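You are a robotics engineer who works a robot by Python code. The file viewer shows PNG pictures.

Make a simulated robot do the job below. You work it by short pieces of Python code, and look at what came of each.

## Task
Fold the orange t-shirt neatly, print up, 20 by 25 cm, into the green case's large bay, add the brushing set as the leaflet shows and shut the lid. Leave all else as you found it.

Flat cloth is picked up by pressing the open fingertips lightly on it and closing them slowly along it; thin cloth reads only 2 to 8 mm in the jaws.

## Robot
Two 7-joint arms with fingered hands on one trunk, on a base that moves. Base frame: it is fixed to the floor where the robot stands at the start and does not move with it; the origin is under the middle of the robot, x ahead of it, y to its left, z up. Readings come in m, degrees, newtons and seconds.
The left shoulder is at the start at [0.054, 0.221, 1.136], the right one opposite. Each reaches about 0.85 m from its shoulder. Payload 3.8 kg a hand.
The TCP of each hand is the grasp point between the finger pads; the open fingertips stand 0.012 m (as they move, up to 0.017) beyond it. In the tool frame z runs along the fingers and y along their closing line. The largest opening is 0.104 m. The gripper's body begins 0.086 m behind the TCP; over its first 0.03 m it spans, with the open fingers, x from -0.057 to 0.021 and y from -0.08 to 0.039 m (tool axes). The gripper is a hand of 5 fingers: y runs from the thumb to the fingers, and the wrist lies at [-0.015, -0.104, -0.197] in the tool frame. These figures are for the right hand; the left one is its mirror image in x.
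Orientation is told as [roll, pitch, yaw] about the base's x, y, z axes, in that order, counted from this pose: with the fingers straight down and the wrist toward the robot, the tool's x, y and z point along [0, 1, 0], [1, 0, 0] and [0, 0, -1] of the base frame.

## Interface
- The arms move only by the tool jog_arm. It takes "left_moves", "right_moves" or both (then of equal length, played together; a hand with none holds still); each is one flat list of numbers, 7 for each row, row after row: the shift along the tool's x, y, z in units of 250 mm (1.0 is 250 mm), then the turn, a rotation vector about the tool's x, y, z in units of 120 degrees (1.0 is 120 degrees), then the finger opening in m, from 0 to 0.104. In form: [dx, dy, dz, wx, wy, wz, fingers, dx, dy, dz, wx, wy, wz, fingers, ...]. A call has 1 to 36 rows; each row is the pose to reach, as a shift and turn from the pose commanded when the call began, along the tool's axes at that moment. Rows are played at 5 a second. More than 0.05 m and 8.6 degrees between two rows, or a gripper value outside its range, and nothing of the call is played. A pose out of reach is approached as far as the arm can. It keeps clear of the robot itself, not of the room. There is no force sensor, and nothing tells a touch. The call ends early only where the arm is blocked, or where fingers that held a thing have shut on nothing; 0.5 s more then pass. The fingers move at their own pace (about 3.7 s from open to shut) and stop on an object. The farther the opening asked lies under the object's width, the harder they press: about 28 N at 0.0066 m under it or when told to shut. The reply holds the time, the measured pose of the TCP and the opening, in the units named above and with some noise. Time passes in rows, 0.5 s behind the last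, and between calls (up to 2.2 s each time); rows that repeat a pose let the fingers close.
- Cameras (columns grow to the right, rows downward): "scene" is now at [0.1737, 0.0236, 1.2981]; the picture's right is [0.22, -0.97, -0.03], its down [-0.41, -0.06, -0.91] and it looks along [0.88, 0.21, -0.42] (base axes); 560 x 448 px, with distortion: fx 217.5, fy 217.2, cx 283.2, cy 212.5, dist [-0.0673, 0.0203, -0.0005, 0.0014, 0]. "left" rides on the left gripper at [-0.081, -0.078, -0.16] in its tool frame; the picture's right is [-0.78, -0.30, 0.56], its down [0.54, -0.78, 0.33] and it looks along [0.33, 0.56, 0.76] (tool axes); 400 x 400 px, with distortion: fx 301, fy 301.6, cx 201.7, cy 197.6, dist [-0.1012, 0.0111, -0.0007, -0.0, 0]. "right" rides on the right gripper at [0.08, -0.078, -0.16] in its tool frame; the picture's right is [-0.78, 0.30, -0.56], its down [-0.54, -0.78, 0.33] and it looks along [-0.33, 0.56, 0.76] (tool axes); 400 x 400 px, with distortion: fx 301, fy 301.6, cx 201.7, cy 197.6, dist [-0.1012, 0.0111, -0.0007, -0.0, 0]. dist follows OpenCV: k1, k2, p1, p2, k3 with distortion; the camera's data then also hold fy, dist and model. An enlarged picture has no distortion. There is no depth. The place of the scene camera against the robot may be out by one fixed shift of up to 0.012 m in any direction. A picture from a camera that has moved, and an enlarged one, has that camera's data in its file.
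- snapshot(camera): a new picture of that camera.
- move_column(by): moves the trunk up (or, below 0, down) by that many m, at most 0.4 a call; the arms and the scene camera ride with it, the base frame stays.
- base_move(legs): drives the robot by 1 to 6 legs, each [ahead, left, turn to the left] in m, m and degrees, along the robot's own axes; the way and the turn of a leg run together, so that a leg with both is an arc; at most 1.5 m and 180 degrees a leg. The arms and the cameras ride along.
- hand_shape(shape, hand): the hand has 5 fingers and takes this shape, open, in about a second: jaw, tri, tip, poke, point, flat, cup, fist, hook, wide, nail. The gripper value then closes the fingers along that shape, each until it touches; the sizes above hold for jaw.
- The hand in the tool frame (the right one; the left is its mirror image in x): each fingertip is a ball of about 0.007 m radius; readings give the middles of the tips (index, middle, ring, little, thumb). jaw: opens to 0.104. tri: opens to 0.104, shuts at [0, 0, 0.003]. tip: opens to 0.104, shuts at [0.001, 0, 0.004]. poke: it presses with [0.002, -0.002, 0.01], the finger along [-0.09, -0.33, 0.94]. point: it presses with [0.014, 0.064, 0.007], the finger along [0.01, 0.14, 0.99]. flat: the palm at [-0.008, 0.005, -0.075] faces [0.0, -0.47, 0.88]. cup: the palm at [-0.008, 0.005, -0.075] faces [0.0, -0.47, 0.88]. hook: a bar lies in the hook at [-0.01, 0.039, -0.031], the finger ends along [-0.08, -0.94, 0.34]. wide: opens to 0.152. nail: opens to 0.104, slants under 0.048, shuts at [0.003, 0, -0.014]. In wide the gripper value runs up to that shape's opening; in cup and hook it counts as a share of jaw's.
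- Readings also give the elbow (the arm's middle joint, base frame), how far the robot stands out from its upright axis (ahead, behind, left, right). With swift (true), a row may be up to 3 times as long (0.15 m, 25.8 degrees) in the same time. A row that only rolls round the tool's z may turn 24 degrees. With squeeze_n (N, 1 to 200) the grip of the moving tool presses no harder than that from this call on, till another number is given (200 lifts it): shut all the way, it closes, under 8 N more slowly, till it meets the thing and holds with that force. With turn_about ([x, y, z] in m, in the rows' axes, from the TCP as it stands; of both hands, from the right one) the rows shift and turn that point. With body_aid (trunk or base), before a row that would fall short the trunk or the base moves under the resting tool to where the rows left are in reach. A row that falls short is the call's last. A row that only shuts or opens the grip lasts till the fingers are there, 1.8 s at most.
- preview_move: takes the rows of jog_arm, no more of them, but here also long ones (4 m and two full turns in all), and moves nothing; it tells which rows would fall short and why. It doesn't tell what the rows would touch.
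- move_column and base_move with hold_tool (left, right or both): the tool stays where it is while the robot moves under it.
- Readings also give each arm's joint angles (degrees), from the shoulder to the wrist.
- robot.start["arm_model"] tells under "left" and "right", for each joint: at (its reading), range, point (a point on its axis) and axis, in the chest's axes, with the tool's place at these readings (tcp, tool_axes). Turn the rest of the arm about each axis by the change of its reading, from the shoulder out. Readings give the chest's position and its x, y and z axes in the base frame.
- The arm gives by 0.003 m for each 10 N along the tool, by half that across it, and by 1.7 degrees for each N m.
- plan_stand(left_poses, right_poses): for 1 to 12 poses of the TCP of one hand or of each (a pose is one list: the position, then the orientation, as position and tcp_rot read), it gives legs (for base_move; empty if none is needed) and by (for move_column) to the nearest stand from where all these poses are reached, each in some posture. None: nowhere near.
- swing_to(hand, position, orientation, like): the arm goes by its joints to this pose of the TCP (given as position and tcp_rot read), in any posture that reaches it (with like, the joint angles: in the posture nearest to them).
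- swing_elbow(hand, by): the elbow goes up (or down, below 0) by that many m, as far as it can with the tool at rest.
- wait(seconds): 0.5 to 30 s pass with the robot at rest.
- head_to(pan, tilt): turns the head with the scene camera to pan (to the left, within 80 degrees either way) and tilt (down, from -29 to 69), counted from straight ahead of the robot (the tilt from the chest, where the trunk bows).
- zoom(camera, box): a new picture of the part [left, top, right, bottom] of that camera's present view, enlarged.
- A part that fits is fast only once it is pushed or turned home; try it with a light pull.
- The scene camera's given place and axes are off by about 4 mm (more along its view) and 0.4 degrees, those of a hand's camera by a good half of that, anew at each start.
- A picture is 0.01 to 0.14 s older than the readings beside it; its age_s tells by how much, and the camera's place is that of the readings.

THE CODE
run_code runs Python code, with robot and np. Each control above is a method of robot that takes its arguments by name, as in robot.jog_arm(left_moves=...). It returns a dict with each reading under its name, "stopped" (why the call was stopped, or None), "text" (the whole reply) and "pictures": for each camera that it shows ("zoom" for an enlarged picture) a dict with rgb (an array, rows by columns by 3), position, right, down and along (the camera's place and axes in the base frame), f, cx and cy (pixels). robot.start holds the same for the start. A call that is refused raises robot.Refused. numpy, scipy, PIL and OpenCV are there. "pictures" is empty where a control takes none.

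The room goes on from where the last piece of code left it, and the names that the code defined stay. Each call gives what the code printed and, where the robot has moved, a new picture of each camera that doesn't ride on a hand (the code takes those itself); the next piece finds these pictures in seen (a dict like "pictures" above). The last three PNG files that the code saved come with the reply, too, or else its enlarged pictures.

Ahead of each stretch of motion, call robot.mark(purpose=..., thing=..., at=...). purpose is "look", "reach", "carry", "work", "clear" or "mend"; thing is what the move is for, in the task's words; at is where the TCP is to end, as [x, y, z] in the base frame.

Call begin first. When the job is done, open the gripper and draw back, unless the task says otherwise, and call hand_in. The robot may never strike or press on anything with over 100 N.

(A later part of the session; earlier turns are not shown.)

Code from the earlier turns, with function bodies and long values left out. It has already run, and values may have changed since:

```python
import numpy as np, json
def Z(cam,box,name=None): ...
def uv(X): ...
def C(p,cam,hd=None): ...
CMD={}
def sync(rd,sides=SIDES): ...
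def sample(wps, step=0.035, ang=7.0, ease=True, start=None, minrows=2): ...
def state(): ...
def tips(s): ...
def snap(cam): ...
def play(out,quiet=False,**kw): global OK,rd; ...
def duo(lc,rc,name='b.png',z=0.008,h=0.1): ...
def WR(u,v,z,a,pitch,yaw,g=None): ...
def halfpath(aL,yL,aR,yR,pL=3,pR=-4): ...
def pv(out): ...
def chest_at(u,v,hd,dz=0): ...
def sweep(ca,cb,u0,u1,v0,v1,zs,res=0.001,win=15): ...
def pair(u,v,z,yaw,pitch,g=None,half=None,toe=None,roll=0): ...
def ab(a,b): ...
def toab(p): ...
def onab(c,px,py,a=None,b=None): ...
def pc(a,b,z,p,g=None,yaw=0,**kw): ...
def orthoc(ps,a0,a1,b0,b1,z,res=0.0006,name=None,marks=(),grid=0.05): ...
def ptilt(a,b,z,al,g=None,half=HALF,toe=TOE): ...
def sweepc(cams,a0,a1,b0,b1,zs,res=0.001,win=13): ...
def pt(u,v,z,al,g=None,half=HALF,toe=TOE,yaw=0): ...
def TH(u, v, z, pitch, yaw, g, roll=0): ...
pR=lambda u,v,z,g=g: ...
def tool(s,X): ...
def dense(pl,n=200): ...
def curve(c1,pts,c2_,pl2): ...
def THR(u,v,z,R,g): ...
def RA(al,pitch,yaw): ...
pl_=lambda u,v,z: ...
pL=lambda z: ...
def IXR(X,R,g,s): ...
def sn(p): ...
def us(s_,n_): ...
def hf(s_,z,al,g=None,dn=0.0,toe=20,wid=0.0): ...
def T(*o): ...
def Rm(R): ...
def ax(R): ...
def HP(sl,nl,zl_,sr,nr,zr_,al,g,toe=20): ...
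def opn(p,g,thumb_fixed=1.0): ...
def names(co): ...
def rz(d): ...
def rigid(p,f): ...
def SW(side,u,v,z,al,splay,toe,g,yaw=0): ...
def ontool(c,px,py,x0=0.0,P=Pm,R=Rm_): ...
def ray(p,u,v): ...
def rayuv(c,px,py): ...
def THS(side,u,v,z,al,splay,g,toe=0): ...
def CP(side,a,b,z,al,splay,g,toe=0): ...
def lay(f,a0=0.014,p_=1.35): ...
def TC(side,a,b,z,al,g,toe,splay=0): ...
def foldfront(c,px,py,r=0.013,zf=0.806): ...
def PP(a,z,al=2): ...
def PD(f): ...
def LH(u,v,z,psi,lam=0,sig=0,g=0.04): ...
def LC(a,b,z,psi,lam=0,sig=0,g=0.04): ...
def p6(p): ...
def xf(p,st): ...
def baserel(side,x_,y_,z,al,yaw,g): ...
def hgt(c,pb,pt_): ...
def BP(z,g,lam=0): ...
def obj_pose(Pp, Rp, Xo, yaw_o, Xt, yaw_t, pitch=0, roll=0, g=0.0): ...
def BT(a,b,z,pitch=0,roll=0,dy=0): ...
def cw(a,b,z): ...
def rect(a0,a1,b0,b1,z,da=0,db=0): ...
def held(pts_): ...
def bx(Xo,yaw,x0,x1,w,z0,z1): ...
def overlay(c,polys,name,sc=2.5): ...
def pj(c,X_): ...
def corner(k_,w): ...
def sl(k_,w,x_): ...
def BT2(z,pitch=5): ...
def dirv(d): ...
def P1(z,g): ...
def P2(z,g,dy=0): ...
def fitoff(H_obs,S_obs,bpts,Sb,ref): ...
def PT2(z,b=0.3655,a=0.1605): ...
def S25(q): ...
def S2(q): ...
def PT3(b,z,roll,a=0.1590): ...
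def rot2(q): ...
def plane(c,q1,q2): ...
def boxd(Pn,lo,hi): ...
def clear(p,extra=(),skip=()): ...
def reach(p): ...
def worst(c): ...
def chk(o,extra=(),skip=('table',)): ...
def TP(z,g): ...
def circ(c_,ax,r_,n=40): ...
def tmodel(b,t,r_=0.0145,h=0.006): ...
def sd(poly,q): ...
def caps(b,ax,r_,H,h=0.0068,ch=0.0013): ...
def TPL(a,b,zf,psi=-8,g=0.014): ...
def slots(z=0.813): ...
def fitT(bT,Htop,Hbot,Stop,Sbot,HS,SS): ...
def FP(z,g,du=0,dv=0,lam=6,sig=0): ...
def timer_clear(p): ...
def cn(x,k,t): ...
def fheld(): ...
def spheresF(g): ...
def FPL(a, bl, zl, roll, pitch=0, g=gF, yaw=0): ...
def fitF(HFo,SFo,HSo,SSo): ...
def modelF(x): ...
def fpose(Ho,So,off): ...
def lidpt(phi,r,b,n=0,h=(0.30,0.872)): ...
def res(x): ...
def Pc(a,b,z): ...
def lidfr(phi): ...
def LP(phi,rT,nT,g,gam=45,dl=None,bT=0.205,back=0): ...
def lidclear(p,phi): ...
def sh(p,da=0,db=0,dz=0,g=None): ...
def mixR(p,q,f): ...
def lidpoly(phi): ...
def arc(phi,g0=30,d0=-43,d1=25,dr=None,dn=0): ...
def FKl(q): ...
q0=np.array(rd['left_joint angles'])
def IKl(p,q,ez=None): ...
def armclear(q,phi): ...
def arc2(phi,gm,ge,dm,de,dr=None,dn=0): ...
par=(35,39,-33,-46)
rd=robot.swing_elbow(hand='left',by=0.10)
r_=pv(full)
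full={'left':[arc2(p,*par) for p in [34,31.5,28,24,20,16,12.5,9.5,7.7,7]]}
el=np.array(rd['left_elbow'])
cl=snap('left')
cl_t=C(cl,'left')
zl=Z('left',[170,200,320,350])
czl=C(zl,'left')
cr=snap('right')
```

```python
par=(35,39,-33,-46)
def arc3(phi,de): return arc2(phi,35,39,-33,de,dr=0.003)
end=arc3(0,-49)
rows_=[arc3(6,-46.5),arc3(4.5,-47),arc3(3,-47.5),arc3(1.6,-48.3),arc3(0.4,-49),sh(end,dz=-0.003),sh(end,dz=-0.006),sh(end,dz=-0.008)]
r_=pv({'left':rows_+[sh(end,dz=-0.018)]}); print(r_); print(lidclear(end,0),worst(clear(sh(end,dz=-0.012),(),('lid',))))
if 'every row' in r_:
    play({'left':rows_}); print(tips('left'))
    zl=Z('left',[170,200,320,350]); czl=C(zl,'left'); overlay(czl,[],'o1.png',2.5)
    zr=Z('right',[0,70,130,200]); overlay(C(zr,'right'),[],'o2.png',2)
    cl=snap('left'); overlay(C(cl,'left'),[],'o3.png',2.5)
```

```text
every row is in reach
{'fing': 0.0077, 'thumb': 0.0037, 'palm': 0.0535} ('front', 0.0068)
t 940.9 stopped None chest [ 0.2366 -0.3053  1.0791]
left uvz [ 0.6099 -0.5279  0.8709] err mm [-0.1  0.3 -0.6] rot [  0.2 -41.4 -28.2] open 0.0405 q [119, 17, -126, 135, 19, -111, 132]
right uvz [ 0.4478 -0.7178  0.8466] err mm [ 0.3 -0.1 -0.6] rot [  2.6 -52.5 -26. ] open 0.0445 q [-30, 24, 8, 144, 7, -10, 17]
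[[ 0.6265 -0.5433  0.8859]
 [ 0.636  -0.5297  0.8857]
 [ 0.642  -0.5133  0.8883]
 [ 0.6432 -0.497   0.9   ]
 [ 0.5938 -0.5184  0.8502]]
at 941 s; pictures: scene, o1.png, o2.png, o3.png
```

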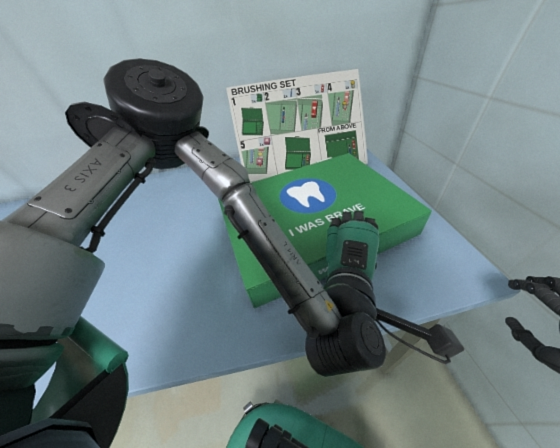

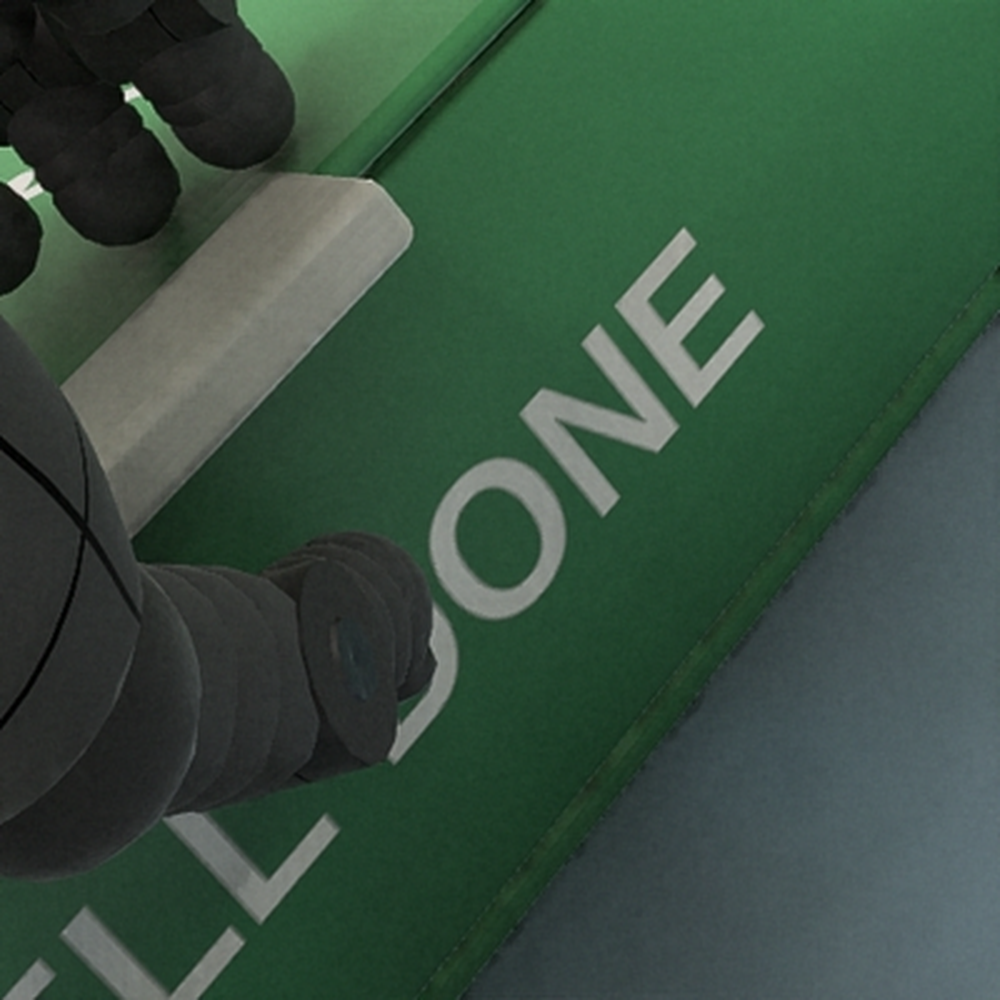

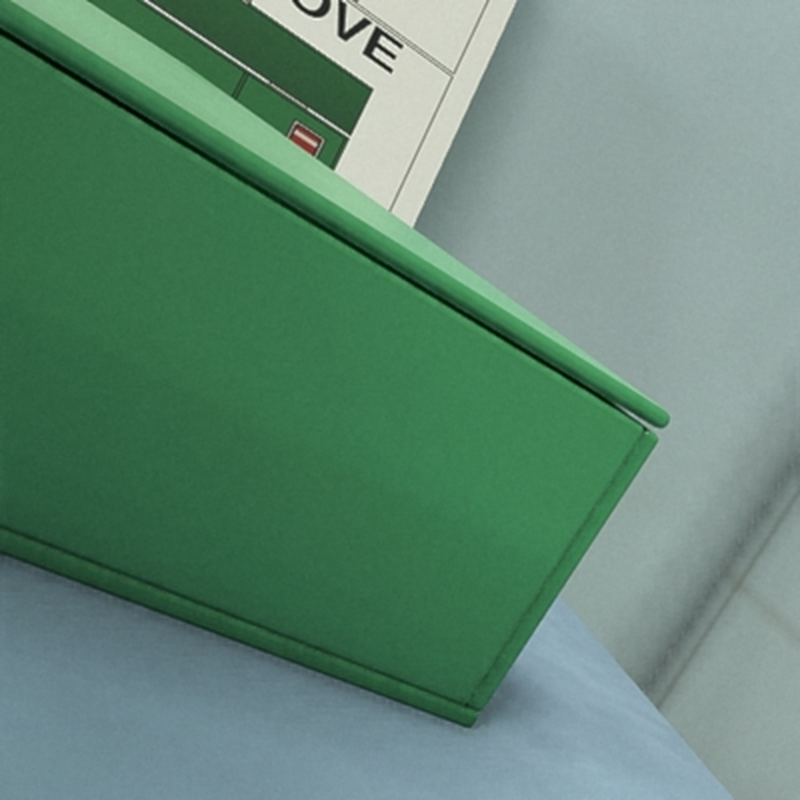

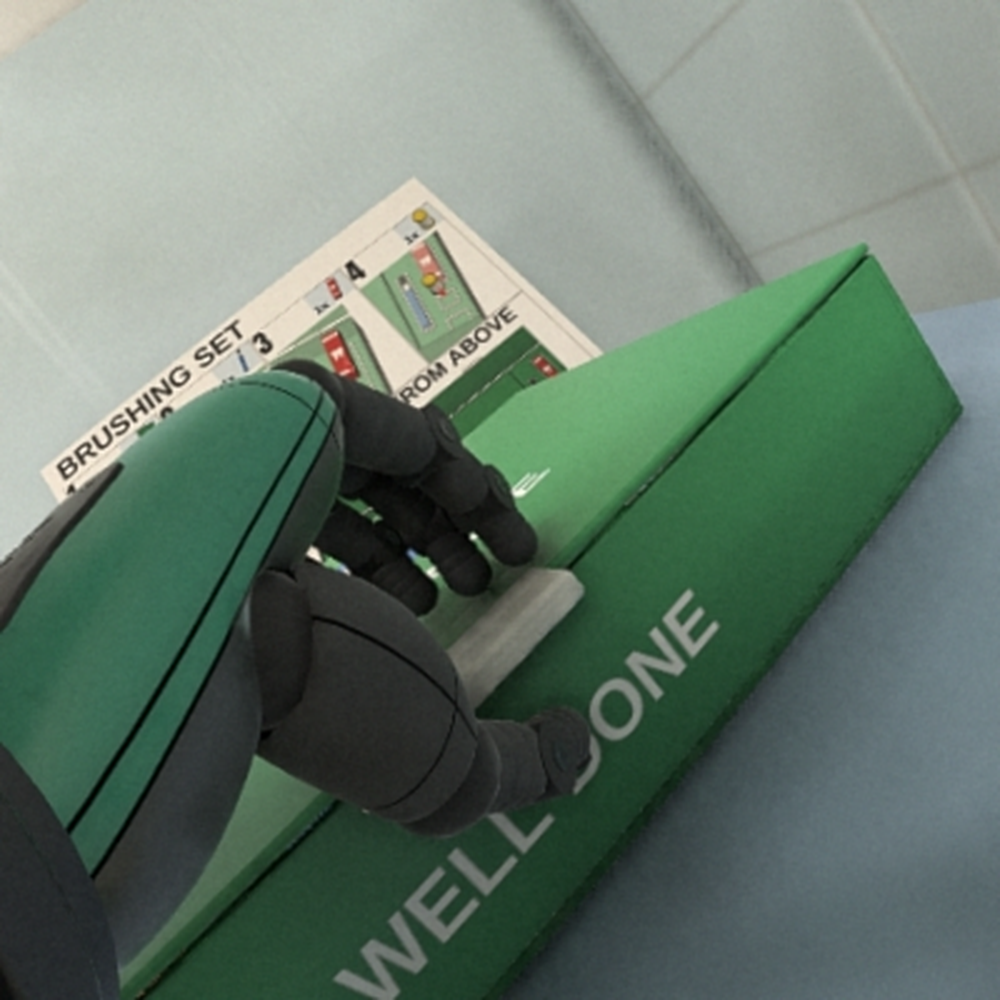

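```python
play({'left':[sh(end,dz=-0.011),sh(end,dz=-0.0135),sh(end,dz=-0.015)]}); print(tips('left'))
zr=Z('right',[0,70,130,200]); overlay(C(zr,'right'),[],'o2.png',2)
zl=Z('left',[170,200,320,350]); czl=C(zl,'left'); overlay(czl,[],'o1.png',2)
```

```text
t 942.1 stopped None chest [ 0.2361 -0.3051  1.078 ]
left uvz [ 0.6091 -0.5277  0.868 ] err mm [-0.9  0.6  3.5] rot [  0.1 -41.8 -28.2] open 0.0428 q [120, 16, -127, 134, 19, -111, 133]
right uvz [ 0.447  -0.7177  0.8472] err mm [-0.5 -0.   0. ] rot [  2.6 -52.6 -26. ] open 0.0445 q [-30, 24, 8, 144, 8, -11, 17]
[[ 0.627  -0.5443  0.884 ]
 [ 0.6369 -0.53    0.8847]
 [ 0.6411 -0.513   0.8855]
 [ 0.6424 -0.4966  0.8971]
 [ 0.5932 -0.5182  0.8472]]
at 942 s; pictures: scene, o2.png, o1.png
```

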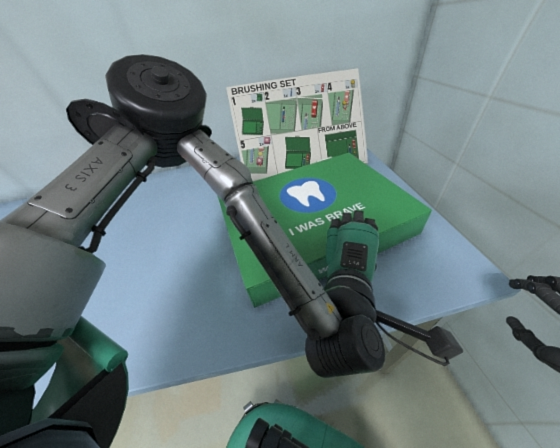

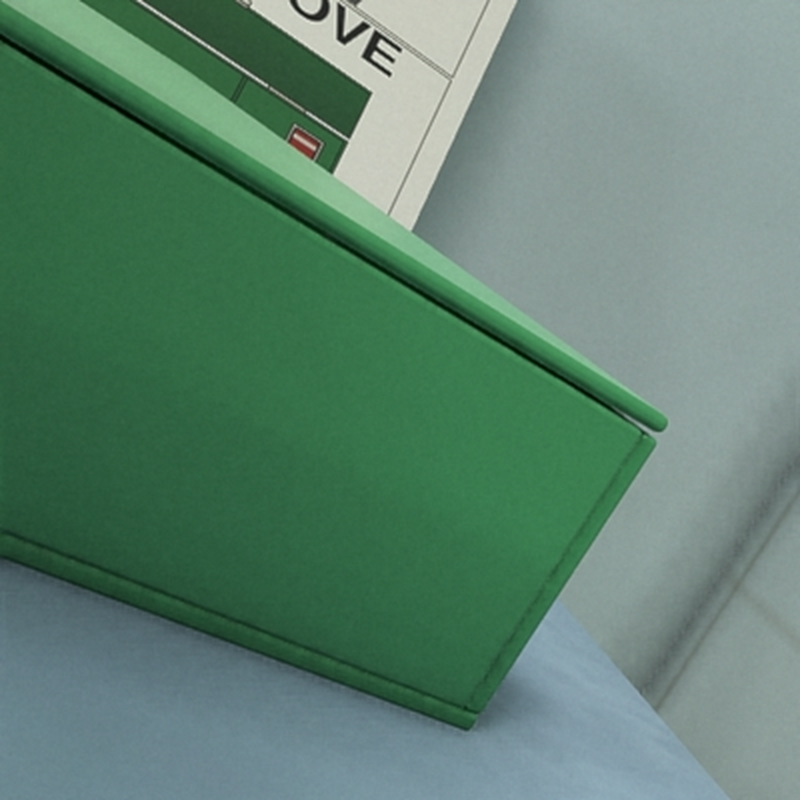

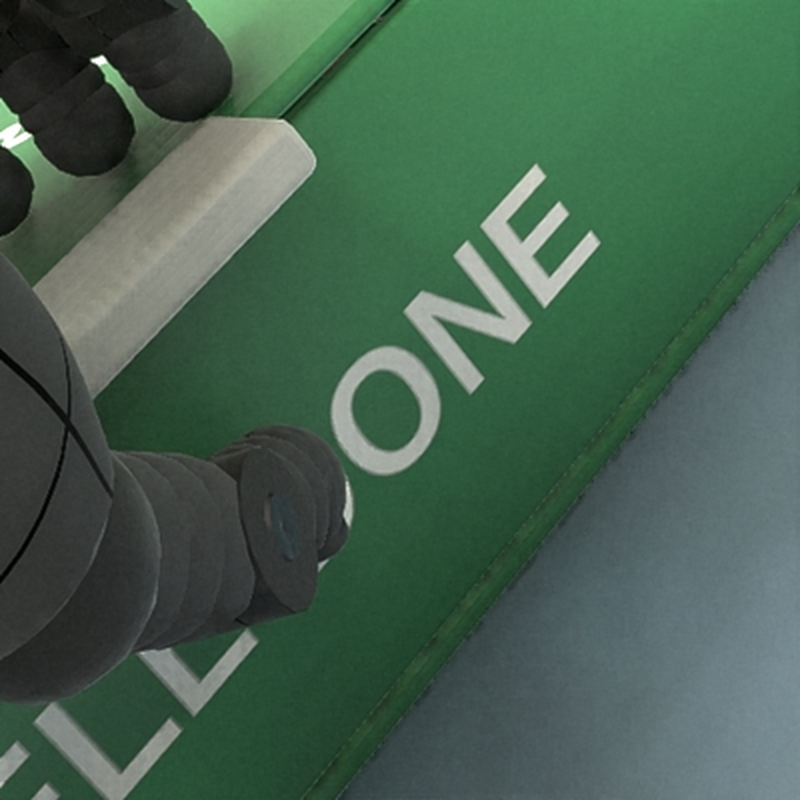

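```python
r1=sh(end,dz=-0.006,g=0.048); r2=sh(end,da=-0.004,dz=0.0,g=0.066); r3=sh(end,da=-0.015,dz=0.004,g=0.07)
o=sample({'left':[r1,r2,r3]},0.009,5)
for p in o['left']: print(lidclear(p,0),worst(clear(p,(),('lid',))))
r_=pv(o); print(r_)
hd=np.radians(rd['robot x, y, heading'][2]); bk=-0.2*np.array([np.cos(hd),np.sin(hd),0])
print('base after',uv(np.r_[rd['robot x, y, heading'][:2],0]+bk),[ (k,rd[k]) for k in rd if 'stand' in k or 'out' in k])
if 'every row' in r_:
    robot.mark(purpose='clear',thing="the shut case",at=(r3[0]+bk).tolist())
    play(o)
    zl=Z('left',[170,200,320,350]); overlay(C(zl,'left'),[],'o1.png',2)
```

```text
{'fing': -0.0042, 'thumb': 0.0141, 'palm': 0.0412} ('front', 0.0071)
{'fing': 0.0019, 'thumb': 0.0118, 'palm': 0.0461} ('front', 0.0109)
{'fing': 0.0124, 'thumb': 0.0146, 'palm': 0.0522} ('front', 0.0172)
{'fing': 0.0183, 'thumb': 0.0156, 'palm': 0.0562} ('front', 0.0244)
{'fing': 0.0202, 'thumb': 0.0175, 'palm': 0.0587} ('front', 0.0288)
{'fing': 0.0202, 'thumb': 0.0193, 'palm': 0.0595} ('front', 0.0291)
every row is in reach
base after [ 0.0444 -0.1677  0.    ] [("left joints allow a turn about the tool's z of", [100.0, -30.0]), ('stands out', [0.51, 0.34, 0.36, 0.41])]
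t 943.9 stopped None chest [ 0.2371 -0.3057  1.0778]
left uvz [ 0.5953 -0.531   0.8825] err mm [-0.  0. -1.] rot [  0.1 -41.1 -28.2] open 0.0718 q [120, 15, -123, 136, 22, -113, 131]
right uvz [ 0.4477 -0.7179  0.8473] err mm [ 0.1 -0.3  0.1] rot [  2.6 -52.5 -26. ] open 0.0445 q [-30, 24, 8, 144, 8, -11, 17]
at 944 s; pictures: scene, o1.png
```

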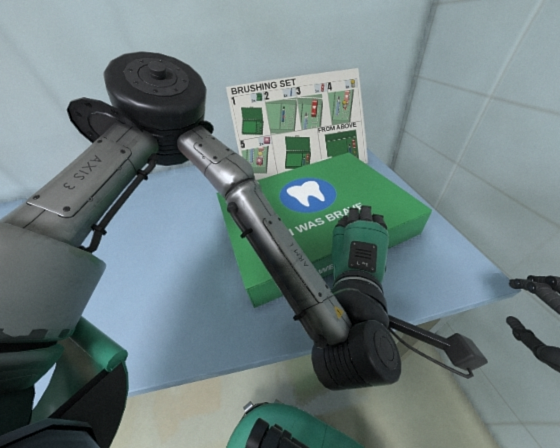

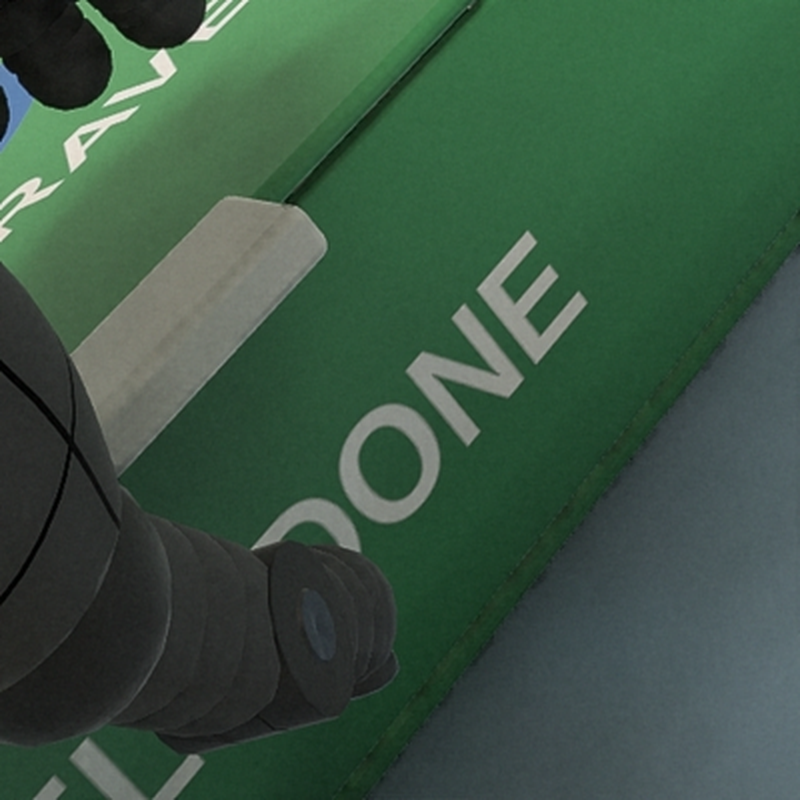

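```python
rd=robot.base_move(legs=[[-0.2,0,0]]); print(rd['stopped'],rd['robot x, y, heading']); sync(rd); state()
cs_=C(snap('scene'),'scene'); overlay(cs_,[],'o1.png',2)
cl=snap('left'); overlay(C(cl,'left'),[],'o2.png',2.5)
cr=snap('right'); overlay(C(cr,'right'),[],'o3.png',2)
```

```text
None [0.0939, -0.1394, -16.1]
t 945.9 stopped None chest [ 0.0738 -0.1882  1.078 ]
left uvz [ 0.4325 -0.4127  0.8833] err mm [0. 0. 0.] rot [ -0.  -41.2 -28.1] open 0.0718 q [120, 15, -123, 136, 22, -112, 131]
right uvz [ 0.2858 -0.6     0.8478] err mm [0. 0. 0.] rot [  2.5 -52.6 -25.8] open 0.0445 q [-30, 24, 8, 144, 8, -11, 17]
at 946 s; pictures: scene, o1.png, o2.png, o3.png
```

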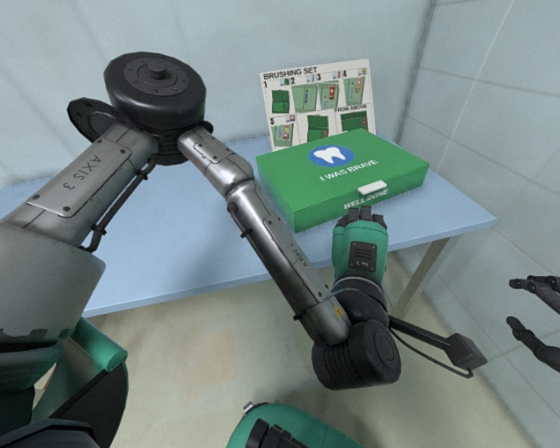

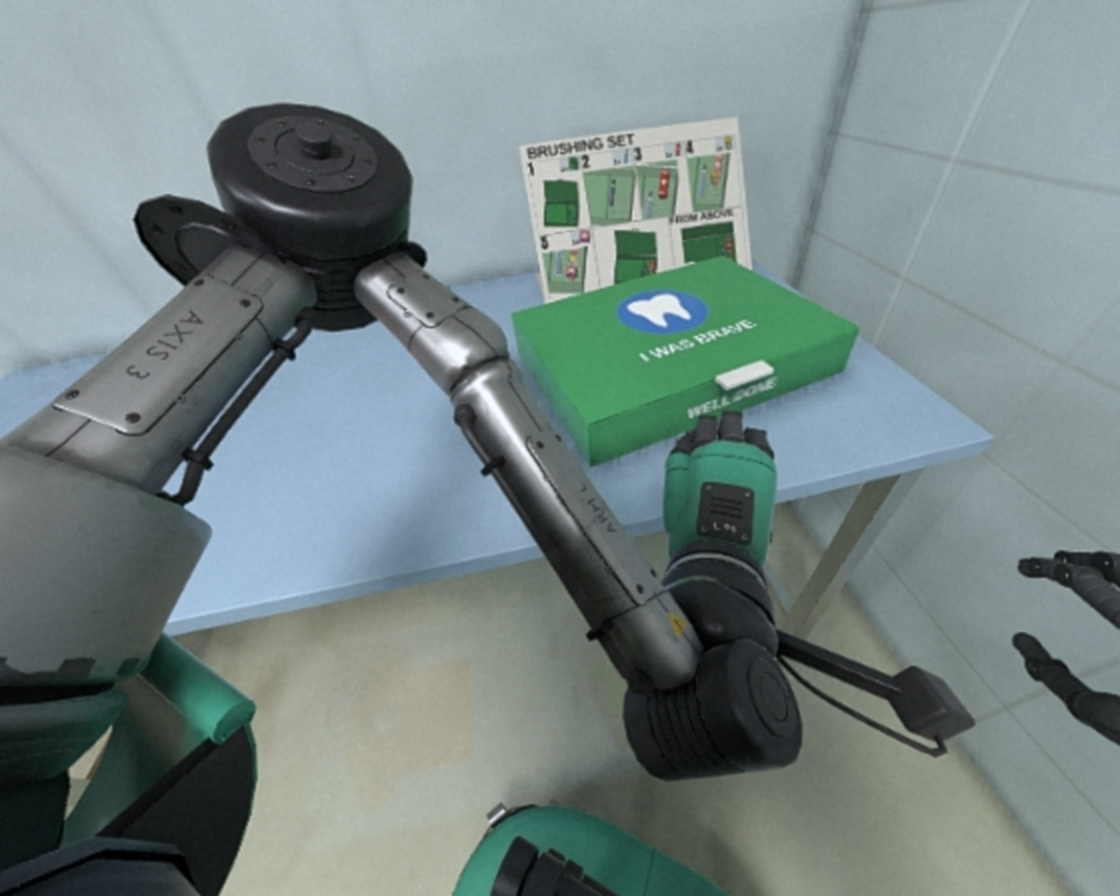

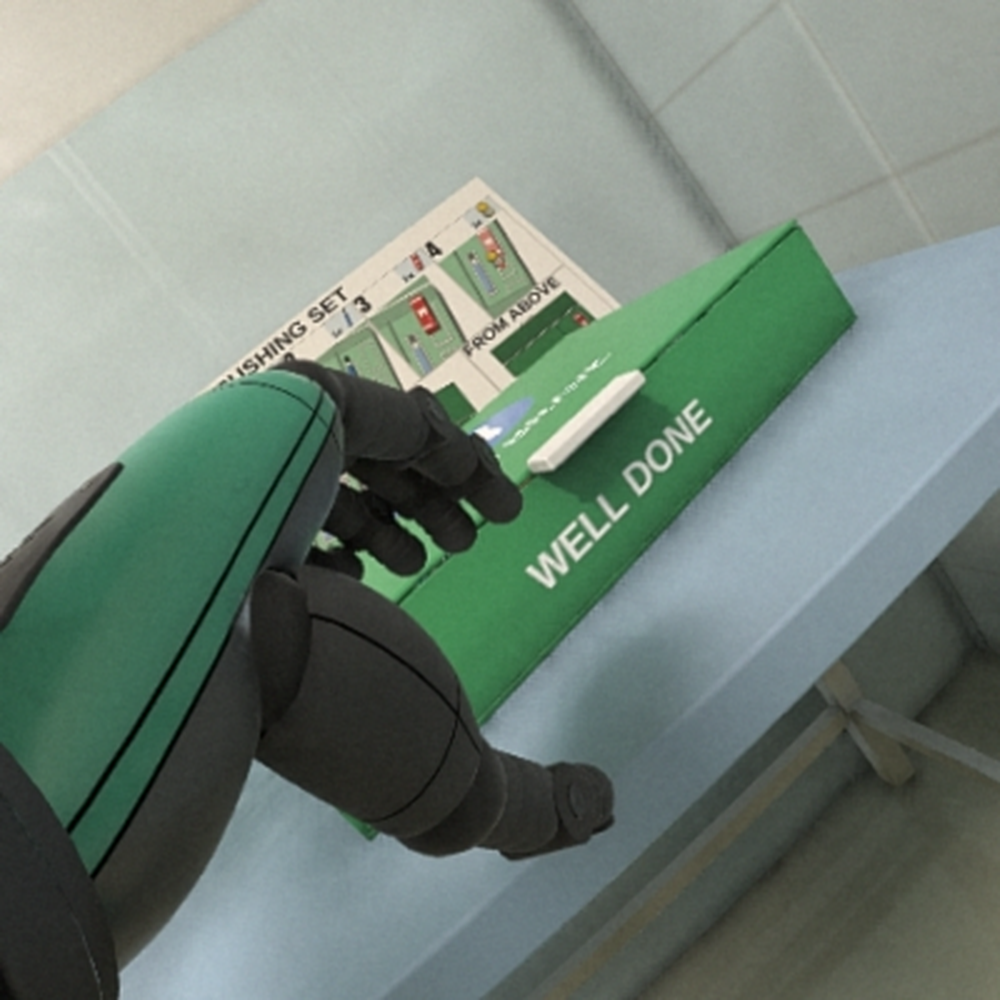

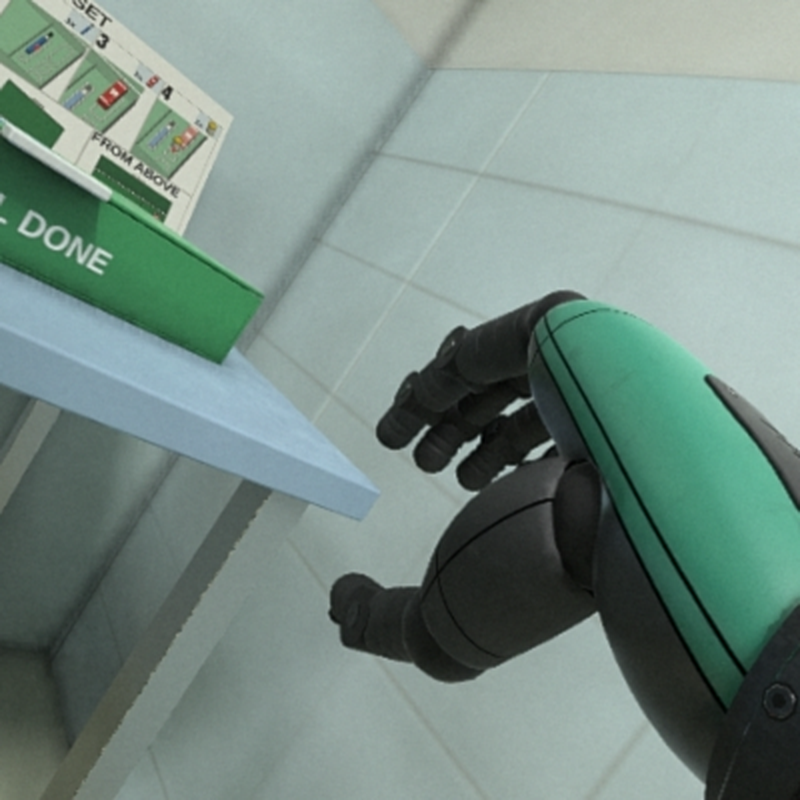

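Request:
hand_in()

```text
Handed in.
```

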